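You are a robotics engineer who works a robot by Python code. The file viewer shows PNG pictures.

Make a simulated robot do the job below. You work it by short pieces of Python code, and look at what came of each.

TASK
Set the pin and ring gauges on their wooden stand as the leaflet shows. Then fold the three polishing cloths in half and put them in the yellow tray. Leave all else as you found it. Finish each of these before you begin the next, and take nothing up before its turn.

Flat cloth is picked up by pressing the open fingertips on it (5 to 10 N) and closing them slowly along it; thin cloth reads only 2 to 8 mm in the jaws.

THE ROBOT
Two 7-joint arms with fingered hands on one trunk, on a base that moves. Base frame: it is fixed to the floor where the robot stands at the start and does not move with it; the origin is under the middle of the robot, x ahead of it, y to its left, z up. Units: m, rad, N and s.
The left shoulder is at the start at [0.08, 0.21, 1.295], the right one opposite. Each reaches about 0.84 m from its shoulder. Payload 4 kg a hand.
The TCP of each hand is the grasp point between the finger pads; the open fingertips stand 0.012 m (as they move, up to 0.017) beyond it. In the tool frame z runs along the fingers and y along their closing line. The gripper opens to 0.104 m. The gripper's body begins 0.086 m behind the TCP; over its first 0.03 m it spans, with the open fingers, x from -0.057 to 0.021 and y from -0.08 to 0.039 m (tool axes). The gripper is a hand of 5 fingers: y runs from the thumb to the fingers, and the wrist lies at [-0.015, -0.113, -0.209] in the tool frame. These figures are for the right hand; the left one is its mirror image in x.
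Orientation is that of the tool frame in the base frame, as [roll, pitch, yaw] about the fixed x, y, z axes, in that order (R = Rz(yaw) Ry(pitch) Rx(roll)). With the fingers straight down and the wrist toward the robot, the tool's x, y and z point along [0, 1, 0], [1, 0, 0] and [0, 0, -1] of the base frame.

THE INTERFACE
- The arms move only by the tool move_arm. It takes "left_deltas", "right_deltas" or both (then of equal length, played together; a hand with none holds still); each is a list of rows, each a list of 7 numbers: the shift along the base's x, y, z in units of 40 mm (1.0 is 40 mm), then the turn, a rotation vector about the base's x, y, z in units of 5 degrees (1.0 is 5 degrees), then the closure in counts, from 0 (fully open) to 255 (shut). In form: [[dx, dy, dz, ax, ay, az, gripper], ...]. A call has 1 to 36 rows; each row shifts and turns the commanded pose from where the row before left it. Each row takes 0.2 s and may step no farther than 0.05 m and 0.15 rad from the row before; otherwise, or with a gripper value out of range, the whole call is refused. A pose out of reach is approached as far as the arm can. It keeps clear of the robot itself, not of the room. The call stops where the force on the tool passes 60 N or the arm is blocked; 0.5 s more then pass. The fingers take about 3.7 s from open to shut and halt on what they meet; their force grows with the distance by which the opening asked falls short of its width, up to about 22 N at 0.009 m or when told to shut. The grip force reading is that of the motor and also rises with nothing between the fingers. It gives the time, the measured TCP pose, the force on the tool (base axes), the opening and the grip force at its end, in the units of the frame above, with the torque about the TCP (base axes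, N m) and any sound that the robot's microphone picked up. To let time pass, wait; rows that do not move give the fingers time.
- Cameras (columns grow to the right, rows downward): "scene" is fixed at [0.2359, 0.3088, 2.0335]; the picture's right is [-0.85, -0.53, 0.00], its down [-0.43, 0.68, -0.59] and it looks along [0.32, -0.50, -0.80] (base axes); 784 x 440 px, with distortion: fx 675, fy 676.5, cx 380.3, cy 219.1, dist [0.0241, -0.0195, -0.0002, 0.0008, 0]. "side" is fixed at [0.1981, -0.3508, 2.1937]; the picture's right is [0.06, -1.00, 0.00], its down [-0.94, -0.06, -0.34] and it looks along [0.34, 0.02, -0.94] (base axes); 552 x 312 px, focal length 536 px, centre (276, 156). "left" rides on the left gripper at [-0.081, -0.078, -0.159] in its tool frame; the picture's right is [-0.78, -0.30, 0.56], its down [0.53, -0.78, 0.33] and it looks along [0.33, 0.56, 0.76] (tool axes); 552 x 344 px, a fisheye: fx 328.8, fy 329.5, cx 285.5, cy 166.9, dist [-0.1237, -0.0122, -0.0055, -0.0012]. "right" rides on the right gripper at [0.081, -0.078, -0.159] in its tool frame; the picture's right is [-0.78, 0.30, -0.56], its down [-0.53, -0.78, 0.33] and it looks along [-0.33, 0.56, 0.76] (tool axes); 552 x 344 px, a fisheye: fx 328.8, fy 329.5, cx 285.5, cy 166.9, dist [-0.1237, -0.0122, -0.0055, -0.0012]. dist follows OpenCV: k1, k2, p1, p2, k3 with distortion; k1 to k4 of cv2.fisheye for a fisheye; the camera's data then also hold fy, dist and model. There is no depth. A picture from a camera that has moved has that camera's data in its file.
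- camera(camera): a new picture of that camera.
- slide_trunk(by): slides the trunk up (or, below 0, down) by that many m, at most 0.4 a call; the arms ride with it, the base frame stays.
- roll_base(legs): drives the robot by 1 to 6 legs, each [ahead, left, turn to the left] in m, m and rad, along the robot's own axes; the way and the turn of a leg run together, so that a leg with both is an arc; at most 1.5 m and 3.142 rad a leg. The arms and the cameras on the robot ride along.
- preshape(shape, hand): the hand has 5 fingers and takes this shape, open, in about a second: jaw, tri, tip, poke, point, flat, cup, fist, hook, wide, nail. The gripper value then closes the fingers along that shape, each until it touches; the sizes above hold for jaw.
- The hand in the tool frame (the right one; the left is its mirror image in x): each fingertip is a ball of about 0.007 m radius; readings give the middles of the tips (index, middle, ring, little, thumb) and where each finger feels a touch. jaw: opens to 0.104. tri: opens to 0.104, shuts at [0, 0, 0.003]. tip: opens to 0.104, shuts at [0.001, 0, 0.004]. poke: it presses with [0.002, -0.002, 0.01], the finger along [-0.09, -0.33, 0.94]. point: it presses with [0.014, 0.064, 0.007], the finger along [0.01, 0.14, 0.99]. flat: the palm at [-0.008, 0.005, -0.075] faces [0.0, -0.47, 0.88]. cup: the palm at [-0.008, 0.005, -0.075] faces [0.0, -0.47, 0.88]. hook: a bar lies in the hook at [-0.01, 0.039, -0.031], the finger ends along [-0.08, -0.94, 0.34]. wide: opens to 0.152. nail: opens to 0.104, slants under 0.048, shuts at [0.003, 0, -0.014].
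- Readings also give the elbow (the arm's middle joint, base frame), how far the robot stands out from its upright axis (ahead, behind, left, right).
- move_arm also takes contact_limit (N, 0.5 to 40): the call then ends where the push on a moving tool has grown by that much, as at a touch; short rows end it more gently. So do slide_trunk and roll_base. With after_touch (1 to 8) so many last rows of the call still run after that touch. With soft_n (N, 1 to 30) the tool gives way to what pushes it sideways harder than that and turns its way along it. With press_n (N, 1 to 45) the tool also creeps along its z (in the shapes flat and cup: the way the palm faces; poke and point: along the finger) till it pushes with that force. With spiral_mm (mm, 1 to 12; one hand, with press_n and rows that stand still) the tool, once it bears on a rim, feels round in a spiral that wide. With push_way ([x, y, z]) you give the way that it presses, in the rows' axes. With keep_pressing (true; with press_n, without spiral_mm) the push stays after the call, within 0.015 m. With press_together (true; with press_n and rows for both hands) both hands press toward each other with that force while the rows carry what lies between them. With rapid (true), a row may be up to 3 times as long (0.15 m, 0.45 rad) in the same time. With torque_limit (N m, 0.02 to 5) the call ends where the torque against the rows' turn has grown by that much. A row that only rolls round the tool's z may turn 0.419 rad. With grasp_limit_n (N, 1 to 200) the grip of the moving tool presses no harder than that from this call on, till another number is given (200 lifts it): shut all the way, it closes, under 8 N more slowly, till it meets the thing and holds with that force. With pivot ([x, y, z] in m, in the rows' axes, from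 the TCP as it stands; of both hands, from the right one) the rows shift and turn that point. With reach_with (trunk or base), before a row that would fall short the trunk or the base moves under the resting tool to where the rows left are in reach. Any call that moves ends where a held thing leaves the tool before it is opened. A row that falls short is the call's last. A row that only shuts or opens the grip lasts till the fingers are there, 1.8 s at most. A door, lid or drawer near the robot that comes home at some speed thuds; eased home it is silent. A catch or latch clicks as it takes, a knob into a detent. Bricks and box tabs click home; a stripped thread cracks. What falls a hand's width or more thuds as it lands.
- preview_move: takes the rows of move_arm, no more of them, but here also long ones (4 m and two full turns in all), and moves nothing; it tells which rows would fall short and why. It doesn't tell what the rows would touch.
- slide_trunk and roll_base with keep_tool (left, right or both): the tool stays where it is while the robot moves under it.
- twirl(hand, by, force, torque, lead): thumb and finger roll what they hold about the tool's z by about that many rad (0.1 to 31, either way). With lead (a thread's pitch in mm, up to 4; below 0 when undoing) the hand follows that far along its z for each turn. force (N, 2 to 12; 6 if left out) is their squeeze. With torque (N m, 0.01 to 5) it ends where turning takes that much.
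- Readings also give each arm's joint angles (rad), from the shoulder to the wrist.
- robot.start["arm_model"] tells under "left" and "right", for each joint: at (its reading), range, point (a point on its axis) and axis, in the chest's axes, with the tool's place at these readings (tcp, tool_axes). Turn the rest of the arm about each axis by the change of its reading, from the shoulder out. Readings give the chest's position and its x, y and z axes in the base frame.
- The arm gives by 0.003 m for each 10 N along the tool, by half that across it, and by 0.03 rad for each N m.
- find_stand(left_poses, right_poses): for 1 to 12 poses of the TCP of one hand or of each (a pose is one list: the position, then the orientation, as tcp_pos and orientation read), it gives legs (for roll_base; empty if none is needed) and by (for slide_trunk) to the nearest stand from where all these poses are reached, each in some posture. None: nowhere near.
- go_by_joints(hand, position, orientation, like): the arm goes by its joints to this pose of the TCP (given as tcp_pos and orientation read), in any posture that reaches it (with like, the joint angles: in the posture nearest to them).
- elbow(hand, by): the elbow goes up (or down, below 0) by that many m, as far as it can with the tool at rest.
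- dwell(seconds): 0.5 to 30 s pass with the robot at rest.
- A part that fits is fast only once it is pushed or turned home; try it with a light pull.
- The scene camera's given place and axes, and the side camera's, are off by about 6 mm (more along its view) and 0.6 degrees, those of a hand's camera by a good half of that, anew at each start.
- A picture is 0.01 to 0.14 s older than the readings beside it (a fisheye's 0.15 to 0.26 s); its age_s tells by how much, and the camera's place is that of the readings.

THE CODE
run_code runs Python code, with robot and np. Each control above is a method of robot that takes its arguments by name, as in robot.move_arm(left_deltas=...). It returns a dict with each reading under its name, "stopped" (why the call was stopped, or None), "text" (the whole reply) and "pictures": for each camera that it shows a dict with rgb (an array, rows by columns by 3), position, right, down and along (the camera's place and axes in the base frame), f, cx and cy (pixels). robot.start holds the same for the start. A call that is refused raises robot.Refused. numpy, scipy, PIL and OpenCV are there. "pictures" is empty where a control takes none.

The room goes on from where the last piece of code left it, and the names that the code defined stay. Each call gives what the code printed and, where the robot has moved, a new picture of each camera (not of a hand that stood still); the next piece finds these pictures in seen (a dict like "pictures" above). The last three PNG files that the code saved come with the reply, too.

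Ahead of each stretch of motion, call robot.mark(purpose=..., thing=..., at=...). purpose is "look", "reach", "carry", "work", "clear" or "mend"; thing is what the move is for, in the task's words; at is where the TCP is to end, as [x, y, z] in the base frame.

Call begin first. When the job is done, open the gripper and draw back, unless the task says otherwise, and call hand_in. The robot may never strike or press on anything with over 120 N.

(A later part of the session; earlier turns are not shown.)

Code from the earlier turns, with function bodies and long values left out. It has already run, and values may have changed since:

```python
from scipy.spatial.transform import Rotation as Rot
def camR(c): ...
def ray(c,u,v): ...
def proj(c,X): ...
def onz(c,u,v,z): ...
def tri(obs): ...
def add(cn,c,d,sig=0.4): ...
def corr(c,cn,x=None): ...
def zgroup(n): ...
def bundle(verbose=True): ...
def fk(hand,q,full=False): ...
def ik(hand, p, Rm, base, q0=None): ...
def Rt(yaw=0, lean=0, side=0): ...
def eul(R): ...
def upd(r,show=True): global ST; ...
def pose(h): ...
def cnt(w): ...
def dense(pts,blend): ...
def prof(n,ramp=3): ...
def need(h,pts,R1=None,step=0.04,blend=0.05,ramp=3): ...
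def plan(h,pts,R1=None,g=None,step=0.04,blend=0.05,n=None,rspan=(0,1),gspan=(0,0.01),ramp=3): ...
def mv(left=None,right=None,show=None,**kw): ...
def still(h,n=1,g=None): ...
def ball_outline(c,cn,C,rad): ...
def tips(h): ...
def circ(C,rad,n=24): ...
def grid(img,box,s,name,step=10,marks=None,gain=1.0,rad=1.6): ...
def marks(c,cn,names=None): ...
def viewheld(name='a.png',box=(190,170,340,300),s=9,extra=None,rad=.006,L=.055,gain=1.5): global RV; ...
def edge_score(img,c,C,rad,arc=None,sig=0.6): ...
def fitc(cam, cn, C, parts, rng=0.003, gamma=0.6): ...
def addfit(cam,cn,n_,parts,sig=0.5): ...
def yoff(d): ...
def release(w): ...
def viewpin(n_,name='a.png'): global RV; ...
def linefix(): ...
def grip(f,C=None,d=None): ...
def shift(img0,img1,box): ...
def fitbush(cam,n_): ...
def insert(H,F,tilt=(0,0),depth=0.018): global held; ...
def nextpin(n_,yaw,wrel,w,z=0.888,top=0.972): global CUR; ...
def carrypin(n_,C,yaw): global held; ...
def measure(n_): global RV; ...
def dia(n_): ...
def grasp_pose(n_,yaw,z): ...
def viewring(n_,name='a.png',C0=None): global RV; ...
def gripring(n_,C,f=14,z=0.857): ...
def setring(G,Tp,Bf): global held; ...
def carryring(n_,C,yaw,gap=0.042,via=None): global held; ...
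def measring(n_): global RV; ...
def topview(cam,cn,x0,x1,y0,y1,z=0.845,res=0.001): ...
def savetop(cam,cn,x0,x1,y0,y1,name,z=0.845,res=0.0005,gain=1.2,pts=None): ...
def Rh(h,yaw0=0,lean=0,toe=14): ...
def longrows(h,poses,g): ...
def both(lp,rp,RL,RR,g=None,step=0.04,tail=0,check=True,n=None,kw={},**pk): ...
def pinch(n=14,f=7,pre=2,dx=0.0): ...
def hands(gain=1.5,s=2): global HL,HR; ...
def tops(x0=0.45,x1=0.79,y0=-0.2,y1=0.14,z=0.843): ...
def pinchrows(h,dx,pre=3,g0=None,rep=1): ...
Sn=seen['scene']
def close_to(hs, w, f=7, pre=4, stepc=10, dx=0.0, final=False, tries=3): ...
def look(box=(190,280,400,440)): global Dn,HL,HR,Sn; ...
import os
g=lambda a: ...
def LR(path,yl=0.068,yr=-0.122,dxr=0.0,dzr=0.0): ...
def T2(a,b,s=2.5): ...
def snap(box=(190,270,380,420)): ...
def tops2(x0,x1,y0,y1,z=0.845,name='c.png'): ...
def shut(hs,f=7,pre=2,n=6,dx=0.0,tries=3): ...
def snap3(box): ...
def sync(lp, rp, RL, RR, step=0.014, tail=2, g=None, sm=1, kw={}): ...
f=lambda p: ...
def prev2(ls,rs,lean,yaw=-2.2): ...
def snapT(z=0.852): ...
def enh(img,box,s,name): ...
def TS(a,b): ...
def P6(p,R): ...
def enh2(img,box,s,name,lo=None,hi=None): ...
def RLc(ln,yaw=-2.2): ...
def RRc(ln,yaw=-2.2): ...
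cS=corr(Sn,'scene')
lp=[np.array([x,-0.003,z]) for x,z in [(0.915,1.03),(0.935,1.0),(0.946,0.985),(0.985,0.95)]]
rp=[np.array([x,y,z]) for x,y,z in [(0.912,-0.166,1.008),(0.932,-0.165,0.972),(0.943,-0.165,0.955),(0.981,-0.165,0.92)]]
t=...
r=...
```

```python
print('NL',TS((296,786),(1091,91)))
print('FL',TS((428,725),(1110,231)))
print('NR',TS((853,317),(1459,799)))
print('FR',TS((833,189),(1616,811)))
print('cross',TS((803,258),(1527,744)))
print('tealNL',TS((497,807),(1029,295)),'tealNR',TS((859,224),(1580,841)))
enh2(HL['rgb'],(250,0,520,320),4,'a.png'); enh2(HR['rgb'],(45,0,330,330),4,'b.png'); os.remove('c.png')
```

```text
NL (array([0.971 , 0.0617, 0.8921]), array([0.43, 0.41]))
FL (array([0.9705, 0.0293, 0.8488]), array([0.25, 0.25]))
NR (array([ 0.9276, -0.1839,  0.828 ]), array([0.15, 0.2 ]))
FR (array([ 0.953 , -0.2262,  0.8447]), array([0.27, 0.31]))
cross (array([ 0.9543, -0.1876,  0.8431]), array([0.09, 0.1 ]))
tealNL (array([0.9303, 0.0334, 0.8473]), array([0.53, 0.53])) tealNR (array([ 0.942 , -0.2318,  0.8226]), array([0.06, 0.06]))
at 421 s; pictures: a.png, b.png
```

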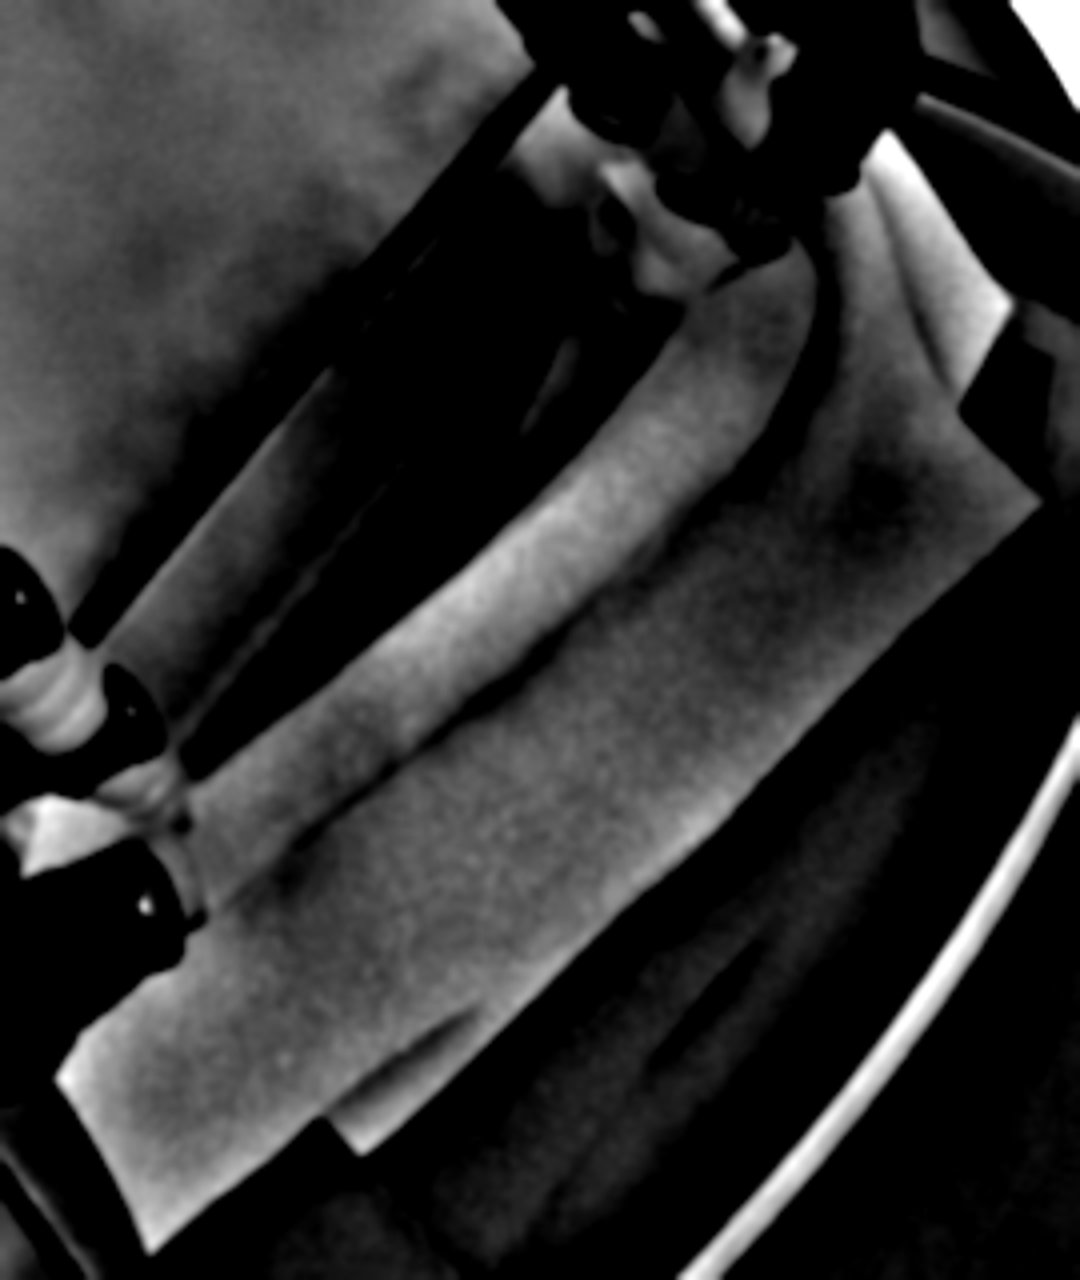

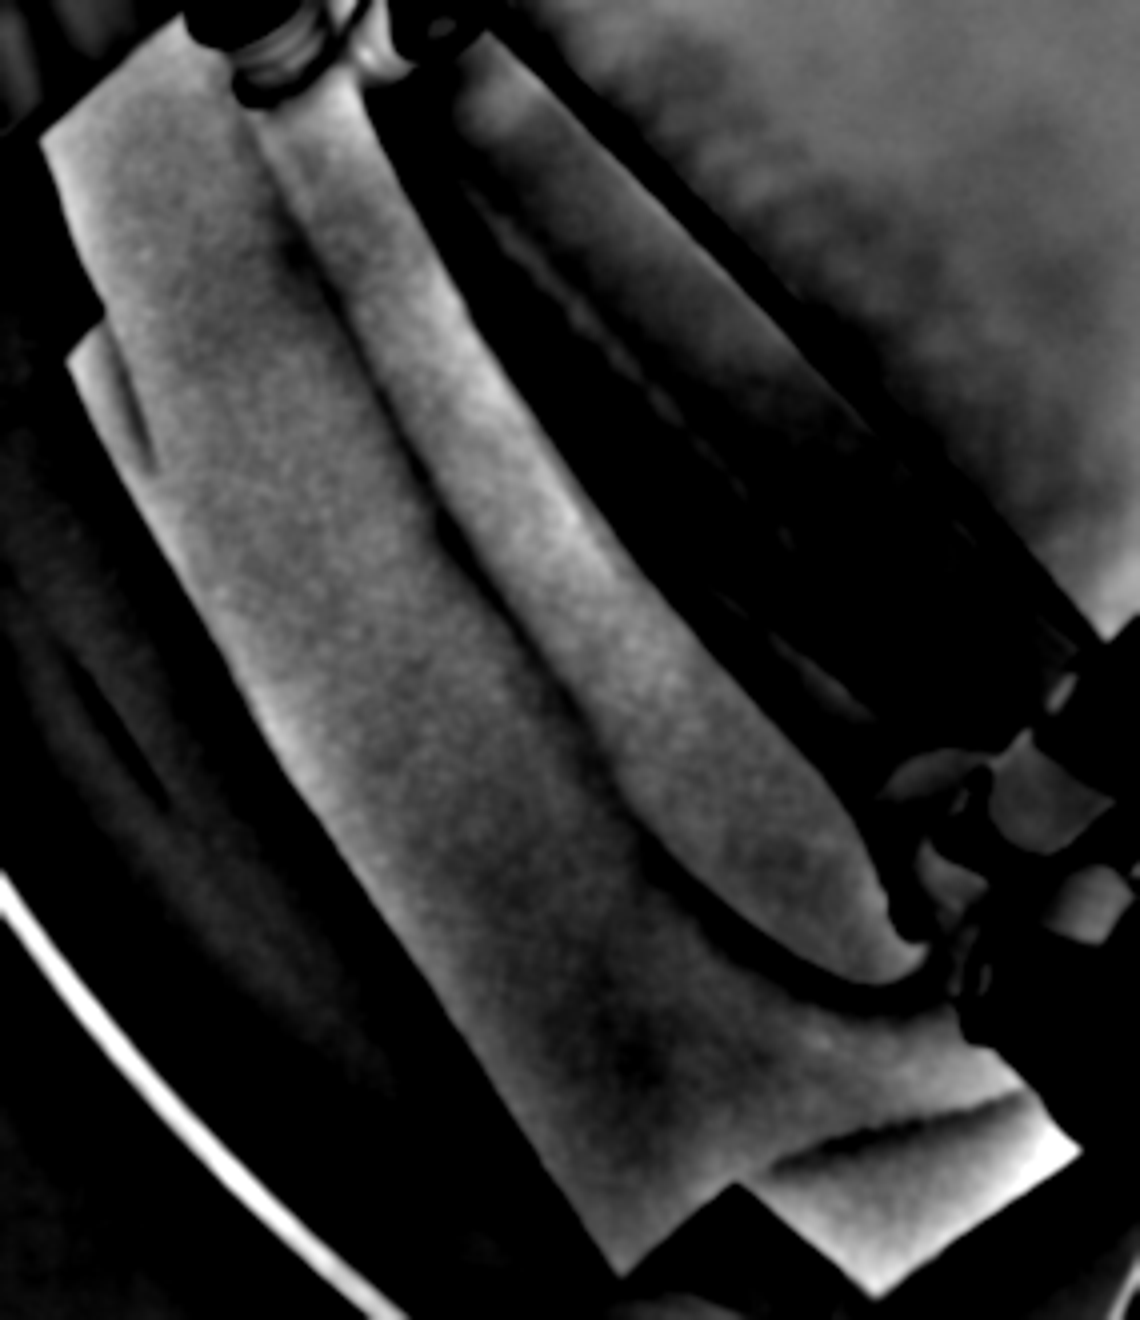

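```python
robot.mark(purpose='carry',thing='cream polishing cloth',at=[1.018,-0.012,0.886])
lp=[np.array(p) for p in [(1.015,-0.008,0.918),(1.047,-0.011,0.890),(1.018,-0.012,0.884)]]
rp=[np.array(p) for p in [(1.008,-0.171,0.912),(1.028,-0.173,0.893),(1.03,-0.175,0.886)]]
r=sync(lp,rp,RLc(6),RRc(9),step=0.009,tail=1,sm=1)
if r: snapT(0.86)
```

```text
stopped: None | t 425.3
left [ 1.0178 -0.0118  0.8844] [3.025 0.007 1.153] F [1.3, -1.4, -0.2] T [0.2, 0.24, 0.1] w 0.0029 gf 22.1
right [ 1.0295 -0.1748  0.8871] [2.988 0.041 1.789] F [-0.9, 1.0, 1.6] T [0.05, -0.1, -0.02] w 0.0 gf 22.3
   left joints allow a turn about the tool's z of : [0.349, -1.396]
   right joints allow a turn about the tool's z of : [0.349, 0.0]
   stops so far : 1, the hardest at 91 N
at 426 s; pictures: scene, right, left, side, a.png, b.png, c.png
```

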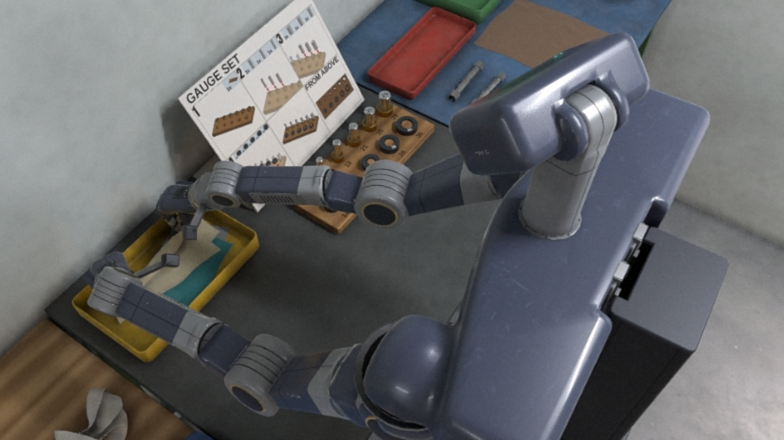

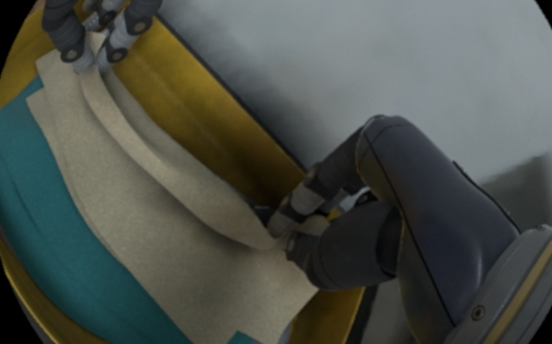

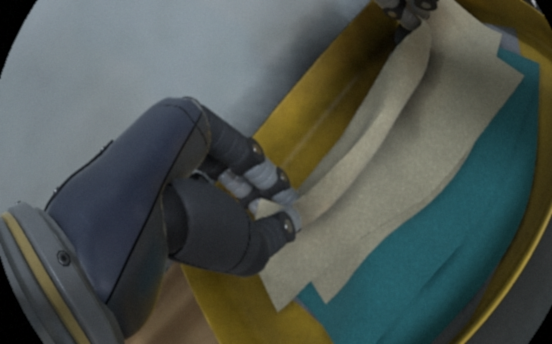

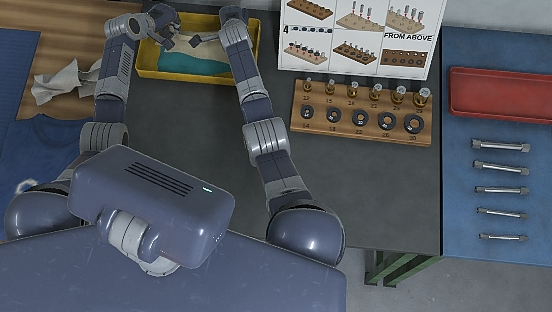

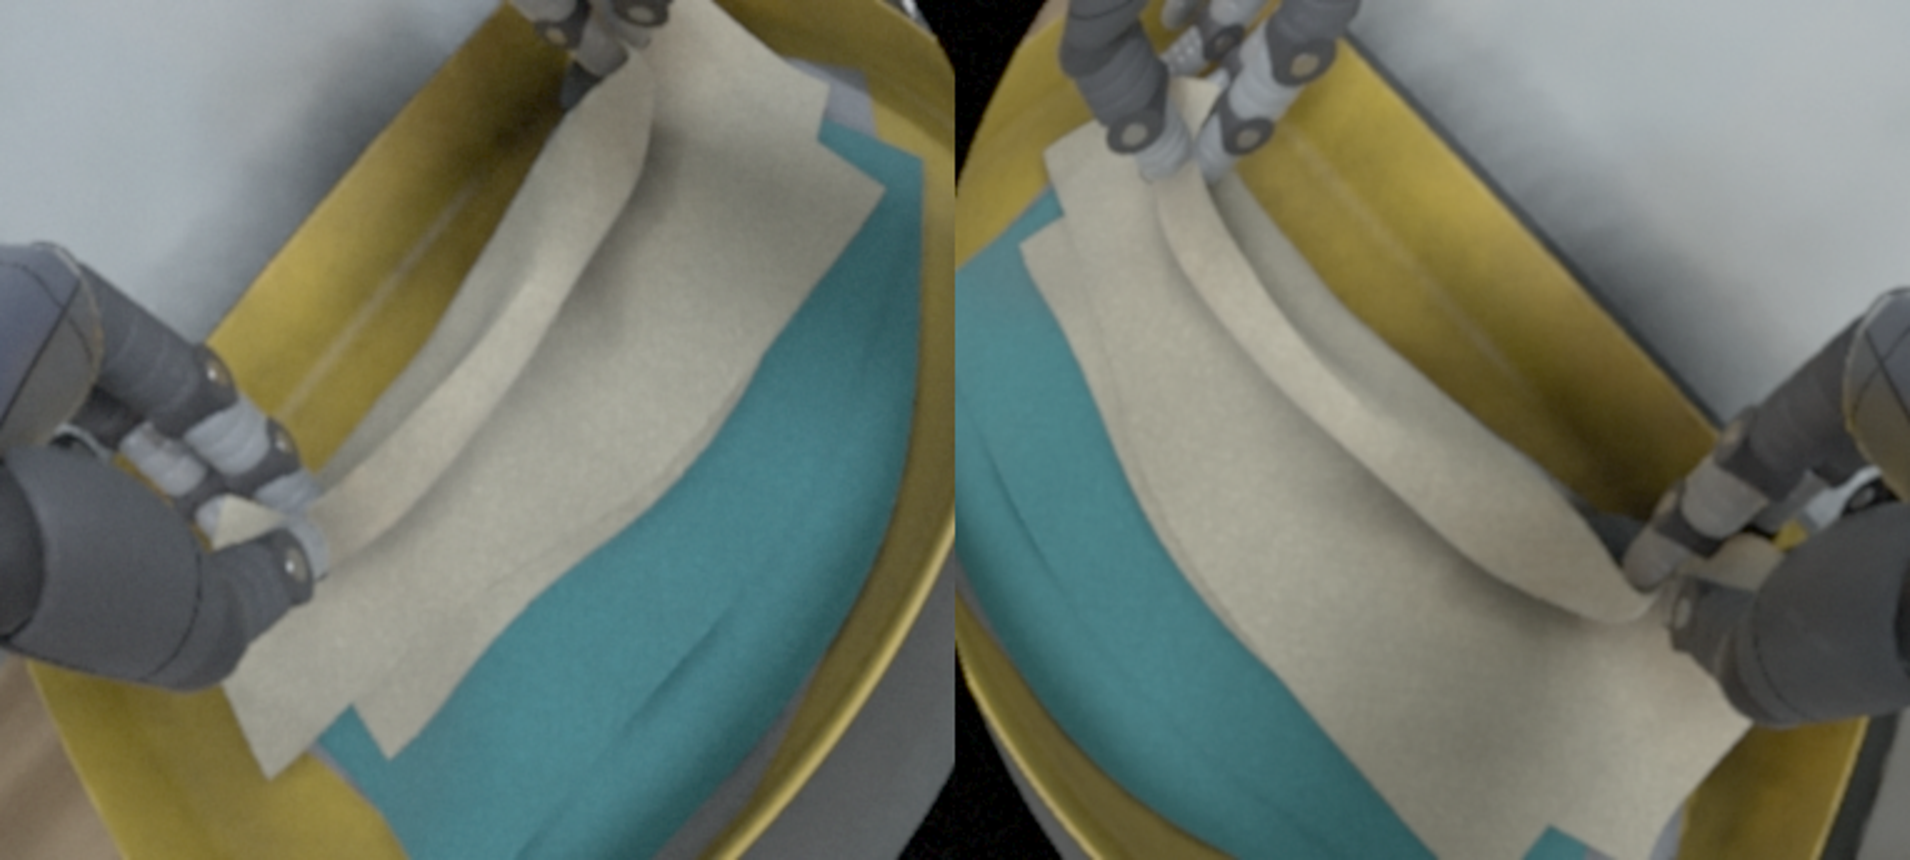

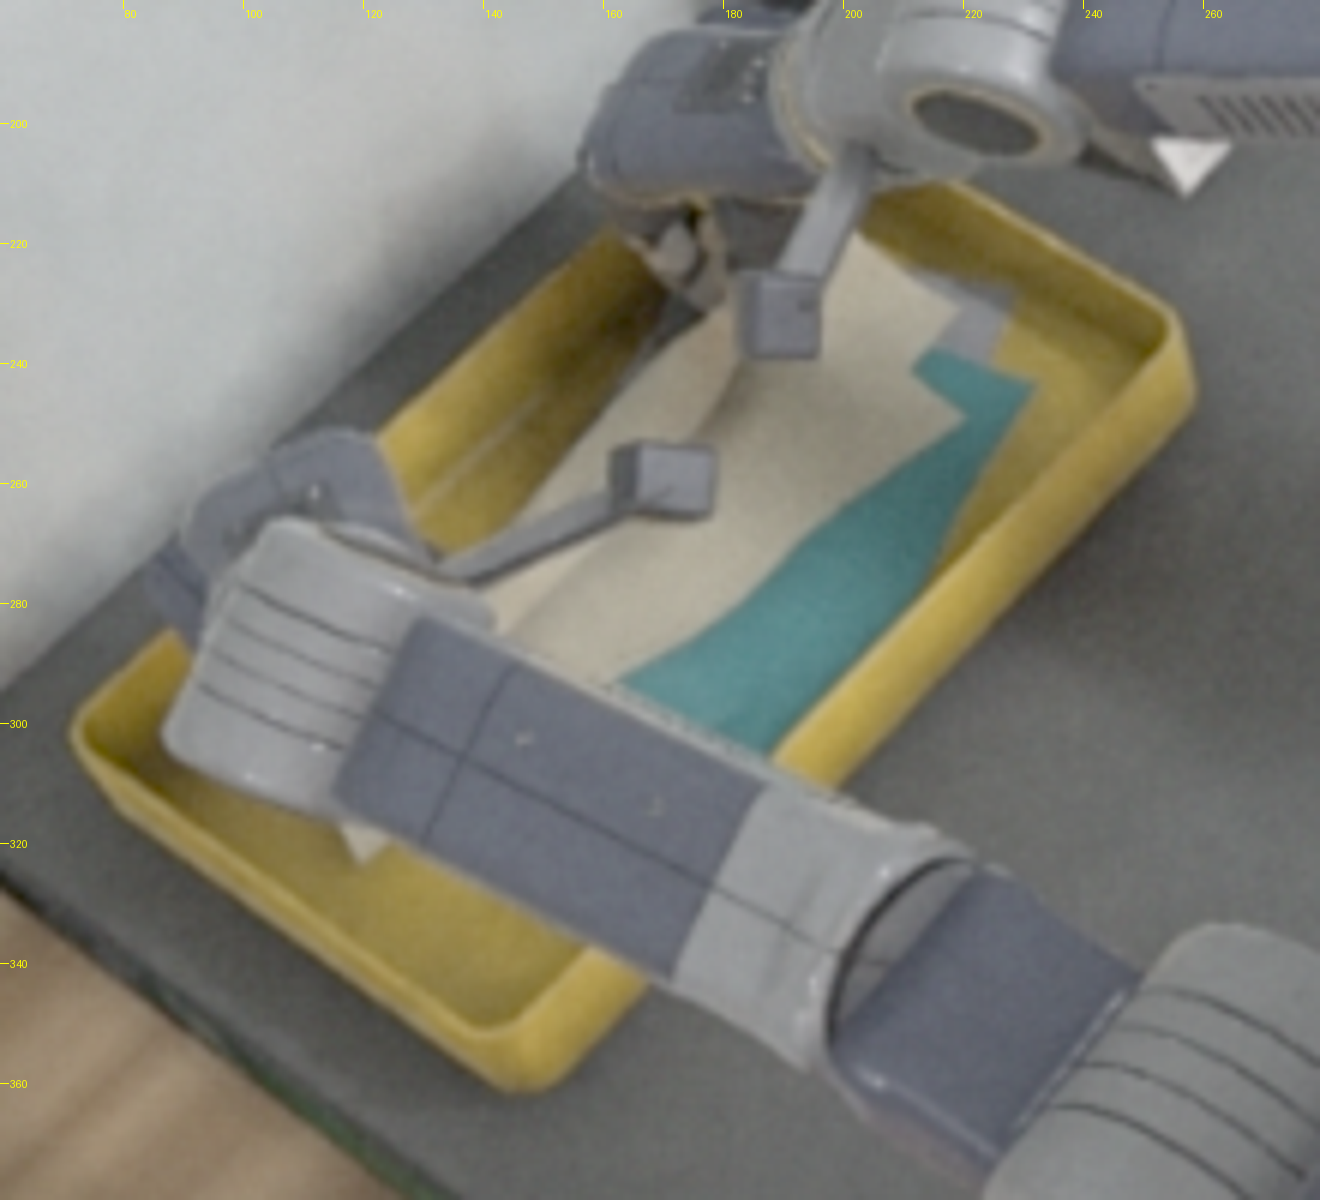

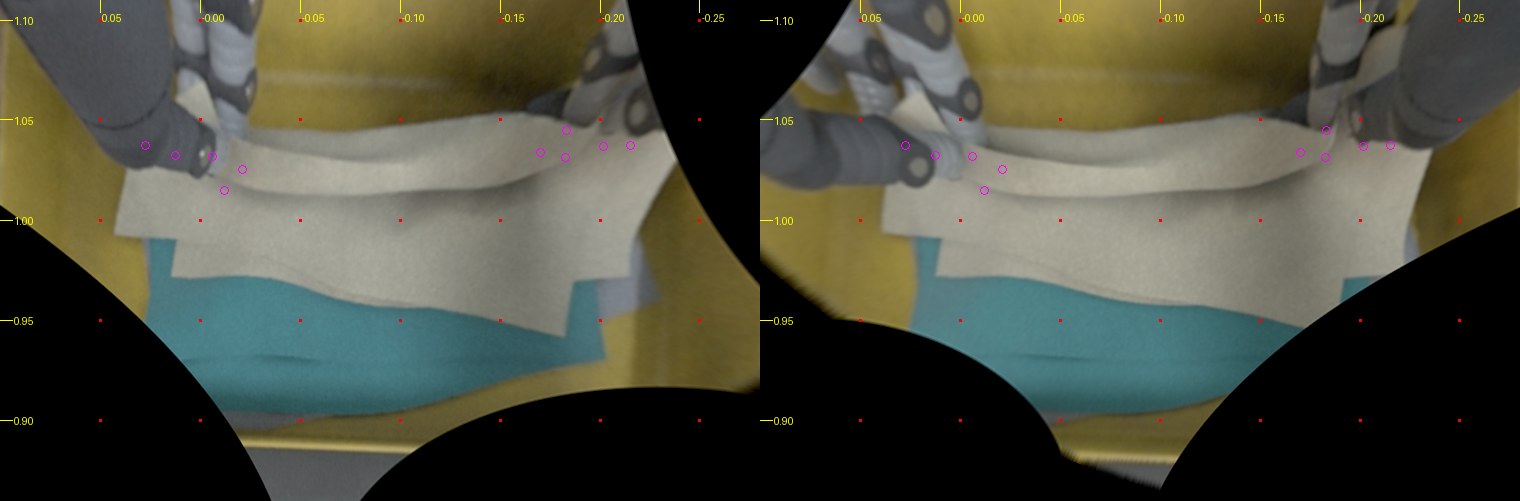

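```python
robot.mark(purpose='mend',thing='cream polishing cloth',at=[0.965,-0.015,0.943])
lp=[np.array(p) for p in [(1.0,-0.013,0.918),(0.965,-0.016,0.943)]]
rp=[np.array(p) for p in [(1.008,-0.174,0.937),(0.97,-0.175,0.976)]]
r=sync(lp,rp,RLc(4),RRc(6),step=0.013,tail=2,sm=1)
if r: snapT(0.858)
```

```text
stopped: None | t 429.1
left [ 0.9648 -0.0158  0.9433] [3.051 0.021 1.146] F [0.8, -1.6, -1.0] T [0.16, -0.16, 0.08] w 0.0029 gf 22.0
right [ 0.9706 -0.1746  0.9764] [3.037 0.029 1.789] F [-0.4, 0.4, 1.0] T [-0.01, -0.01, -0.05] w 0.0 gf 21.1
   left_mean force : [0.84, -1.64, -0.99]
   right_mean force : [-0.54, 1.0, 0.95]
   left joints allow a turn about the tool's z of : [0.873, -1.92]
   right joints allow a turn about the tool's z of : [1.047, -1.047]
   stops so far : 1, the hardest at 91 N
at 429 s; pictures: scene, right, left, side, a.png, b.png, c.png
```

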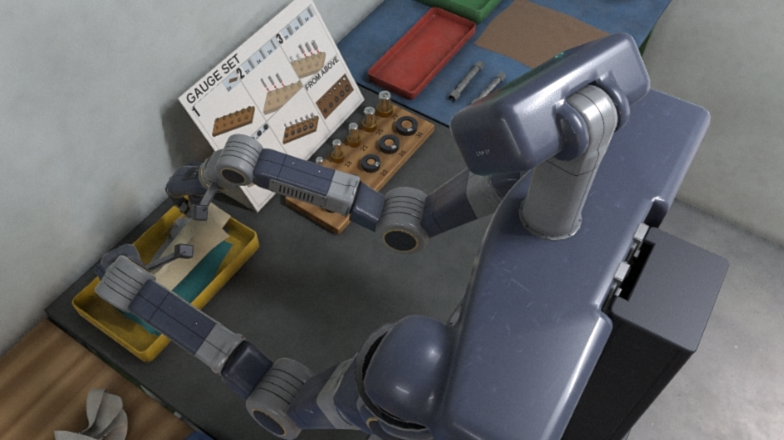

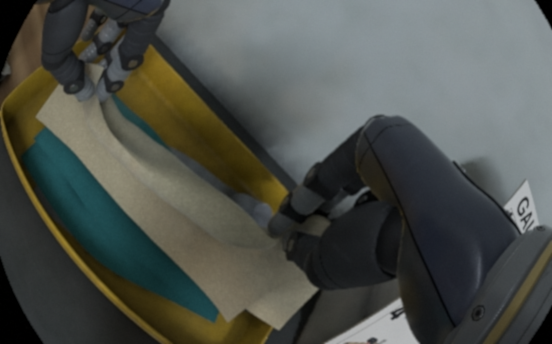

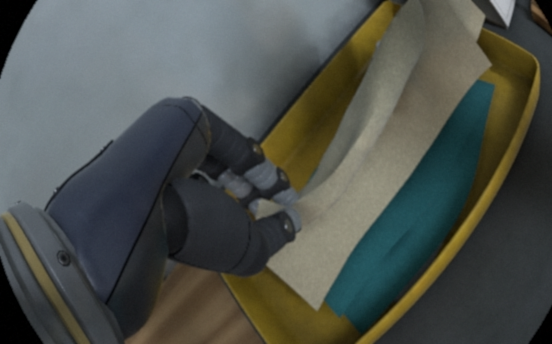

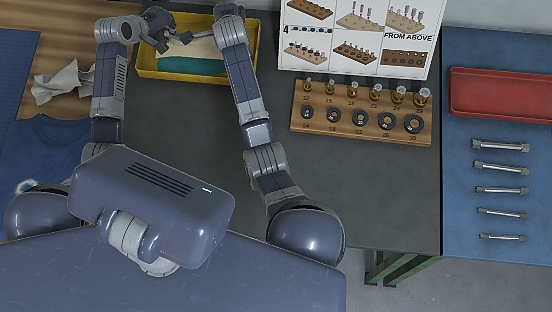

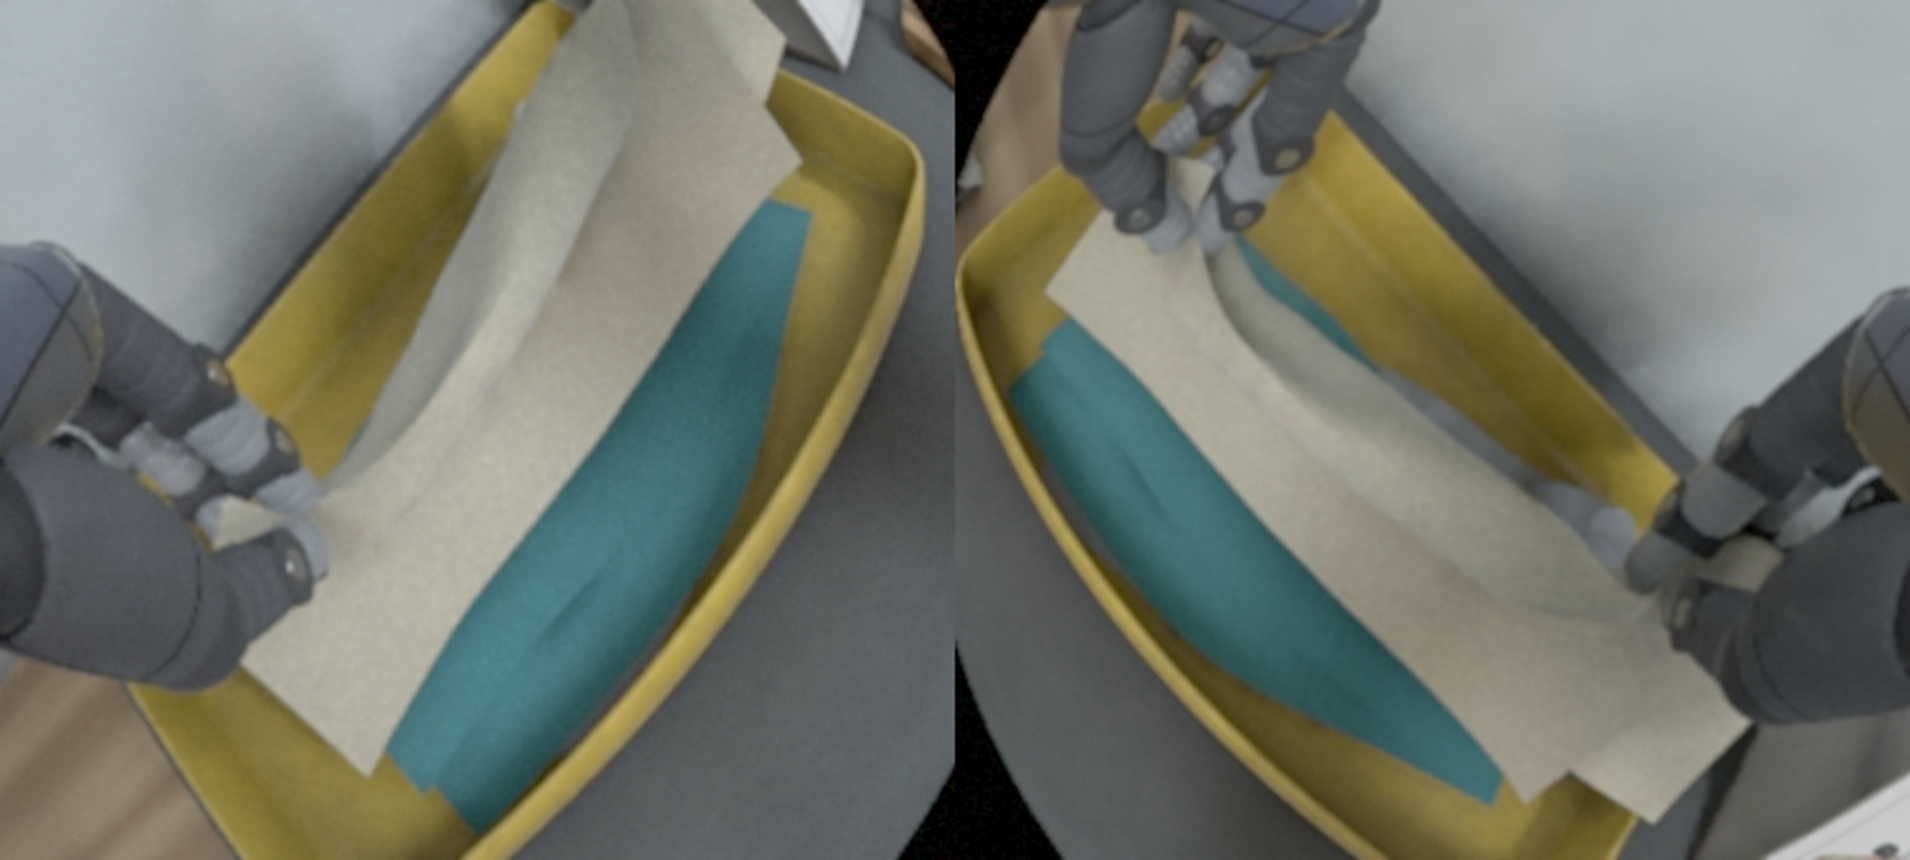

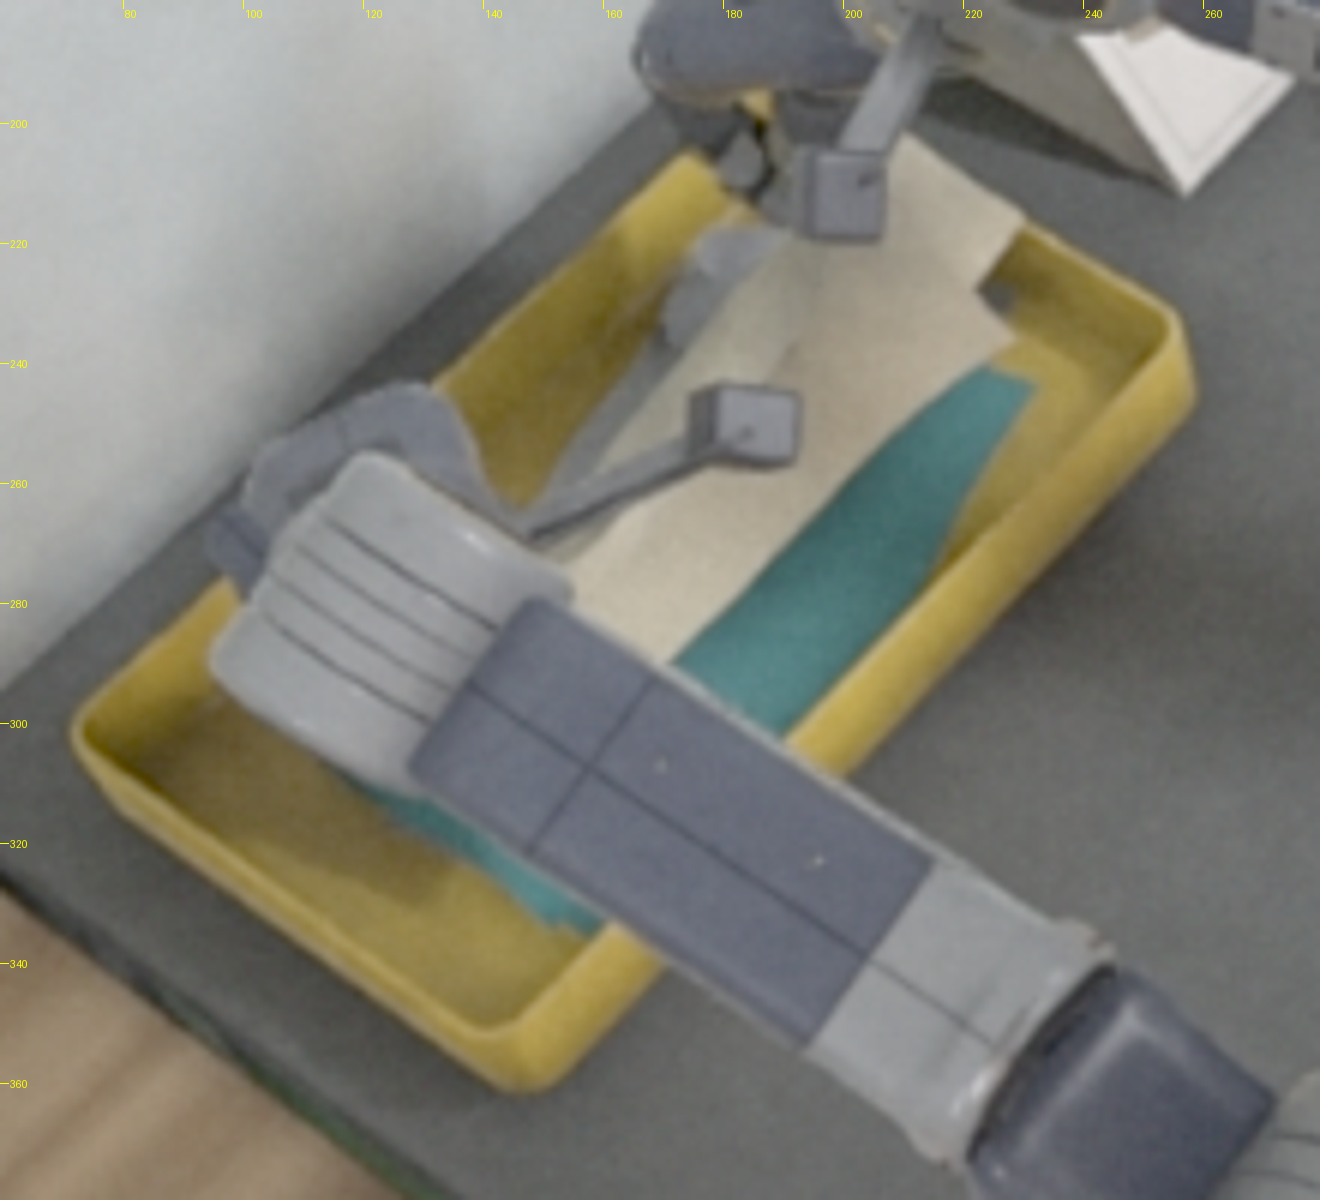

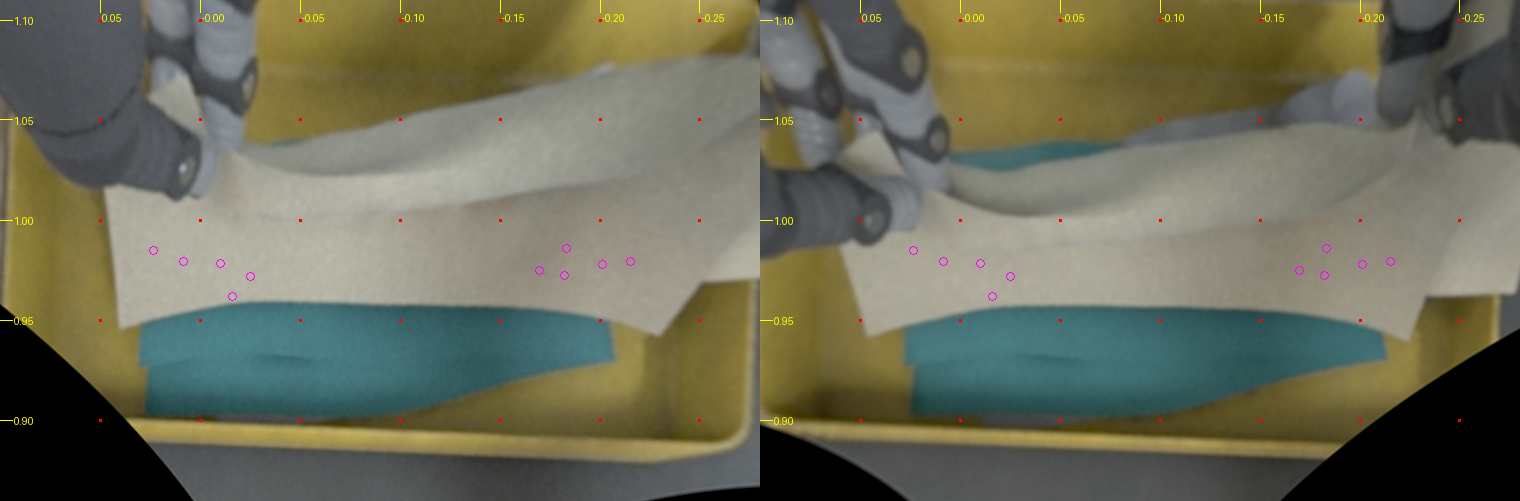

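```python
print('NL',TS((370,777),(1045,293)))
print('NR',TS((803,162),(1526,804)))
print('FR',TS((786,41),(1655,823)))
print('cross',TS((767,103),(1567,771)))
print('tealNL',TS((423,793),(1041,348)),'tealNR',TS((811,211),(1493,807)))
def T3(a,b,s):
    return tri([(corr(HL,'left'),(a[0]+425+.5)/2.5-.5,(a[1]+.5)/2.5-.5),(corr(HR,'right'),(b[0]-955+.5)/2.5-.5,(b[1]+.5)/2.5-.5),(corr(Sn,'scene'),60+(s[0]+.5)/6-.5,180+(s[1]+.5)/6-.5)])
print('NR3',T3((803,162),(1526,804),(1020,342)))
print('FR3',T3((786,41),(1655,823),(1025,218)))
print('tealNR3',T3((811,211),(1493,807),(1036,385)))
enh2(HL['rgb'],(250,0,520,320),4,'a.png'); enh2(HR['rgb'],(20,50,330,335),4,'b.png'); os.remove('c.png')
```

```text
NL (array([0.934 , 0.0304, 0.8841]), array([0.06, 0.04]))
NR (array([ 0.9359, -0.2186,  0.8715]), array([0.27, 0.3 ]))
FR (array([ 0.9461, -0.2476,  0.9058]), array([0.31, 0.36]))
cross (array([ 0.9432, -0.2101,  0.9059]), array([0.12, 0.11]))
tealNL (array([0.9329, 0.0362, 0.839 ]), array([0.91, 0.8 ])) tealNR (array([ 0.9363, -0.2214,  0.8391]), array([0.59, 0.64]))
NR3 (array([ 0.9353, -0.2173,  0.873 ]), array([0.24, 0.76, 0.3 ]))
FR3 (array([ 0.9433, -0.2417,  0.9122]), array([0.69, 2.06, 0.53]))
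tealNR3 (array([ 0.9349, -0.2183,  0.8445]), array([0.66, 1.32, 0.37]))
at 429 s; pictures: a.png, b.png
```

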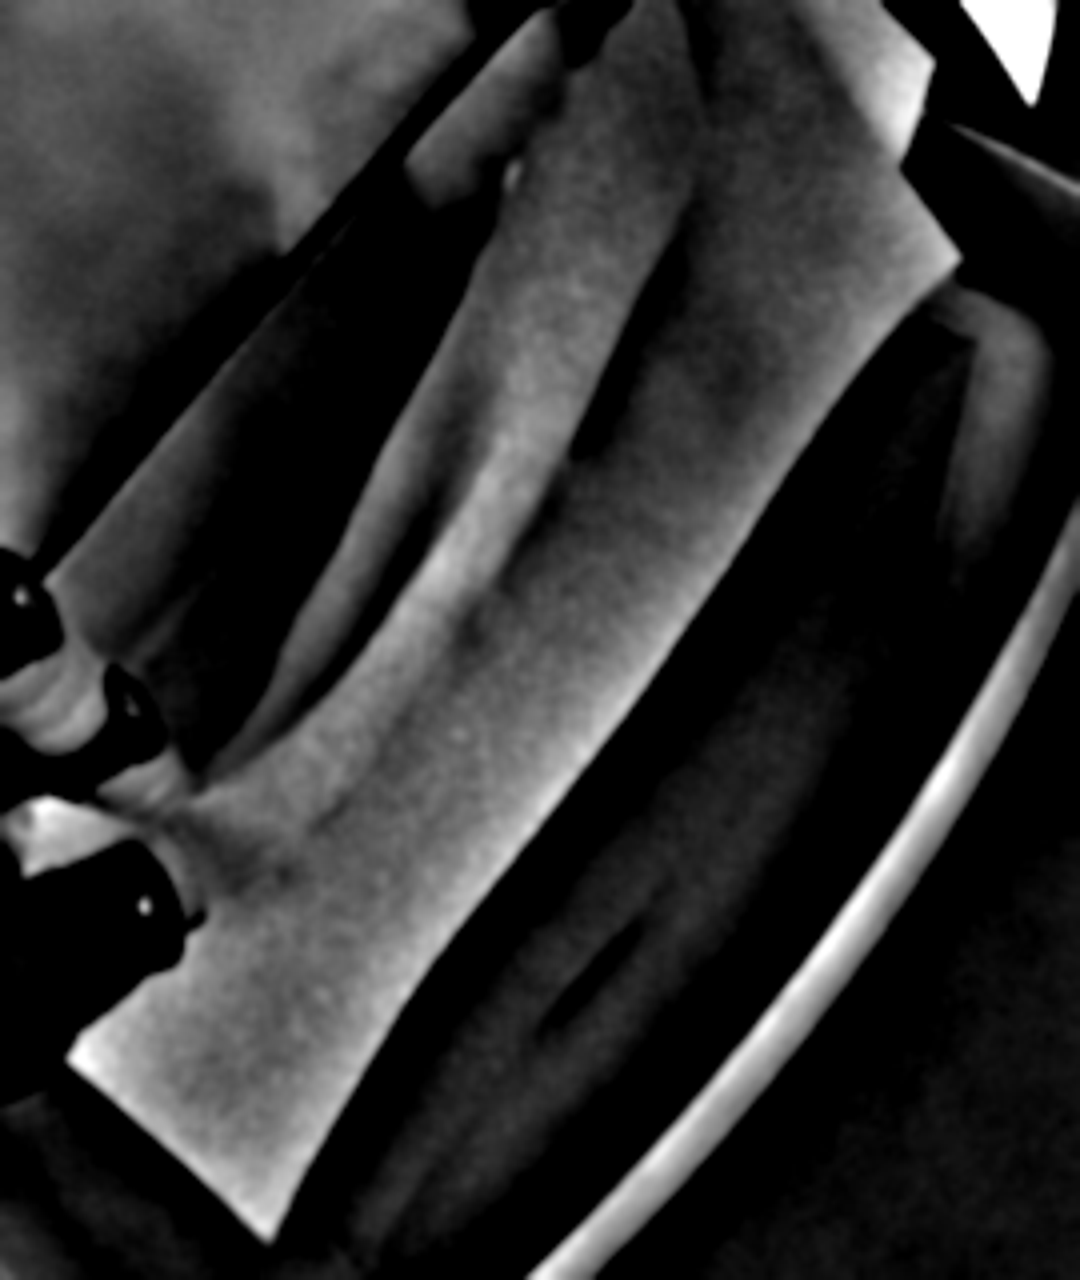

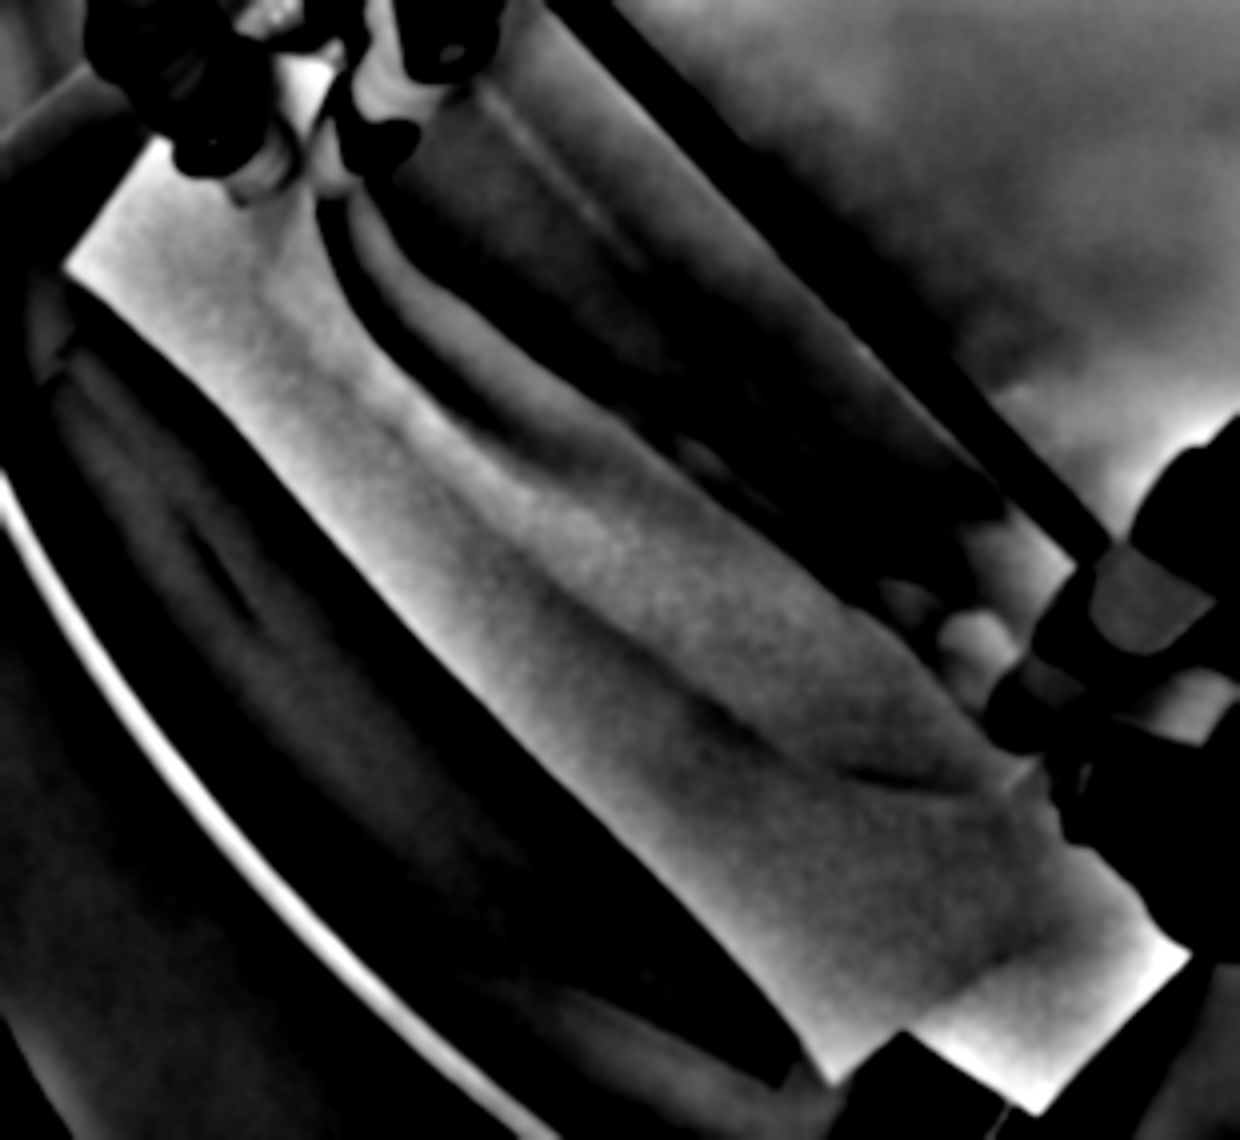

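```python
robot.mark(purpose='carry',thing='cream polishing cloth',at=[1.018,-0.026,0.886])
lp=[np.array(p) for p in [(0.984,-0.026,0.927),(1.018,-0.026,0.886)]]
rp=[np.array(p) for p in [(0.985,-0.185,0.959),(1.04,-0.186,0.889)]]
r=sync(lp,rp,RLc(6),RRc(13),step=0.009,tail=1,sm=1)
if r: snapT(0.858)
```

```text
stopped: None | t 433.4
left [ 1.0181 -0.0261  0.8859] [3.028 0.009 1.153] F [-0.2, -0.8, 0.5] T [0.1, 0.01, -0.02] w 0.0019 gf 21.6
right [ 1.0405 -0.1862  0.8886] [2.925 0.056 1.791] F [0.5, -0.1, 1.4] T [0.13, 0.21, 0.07] w 0.0 gf 22.6
   left joints allow a turn about the tool's z of : [0.349, -1.222]
   right joints allow a turn about the tool's z of : [0.0, 0.0]
   stops so far : 1, the hardest at 91 N
at 434 s; pictures: scene, right, left, side, a.png, b.png, c.png
```

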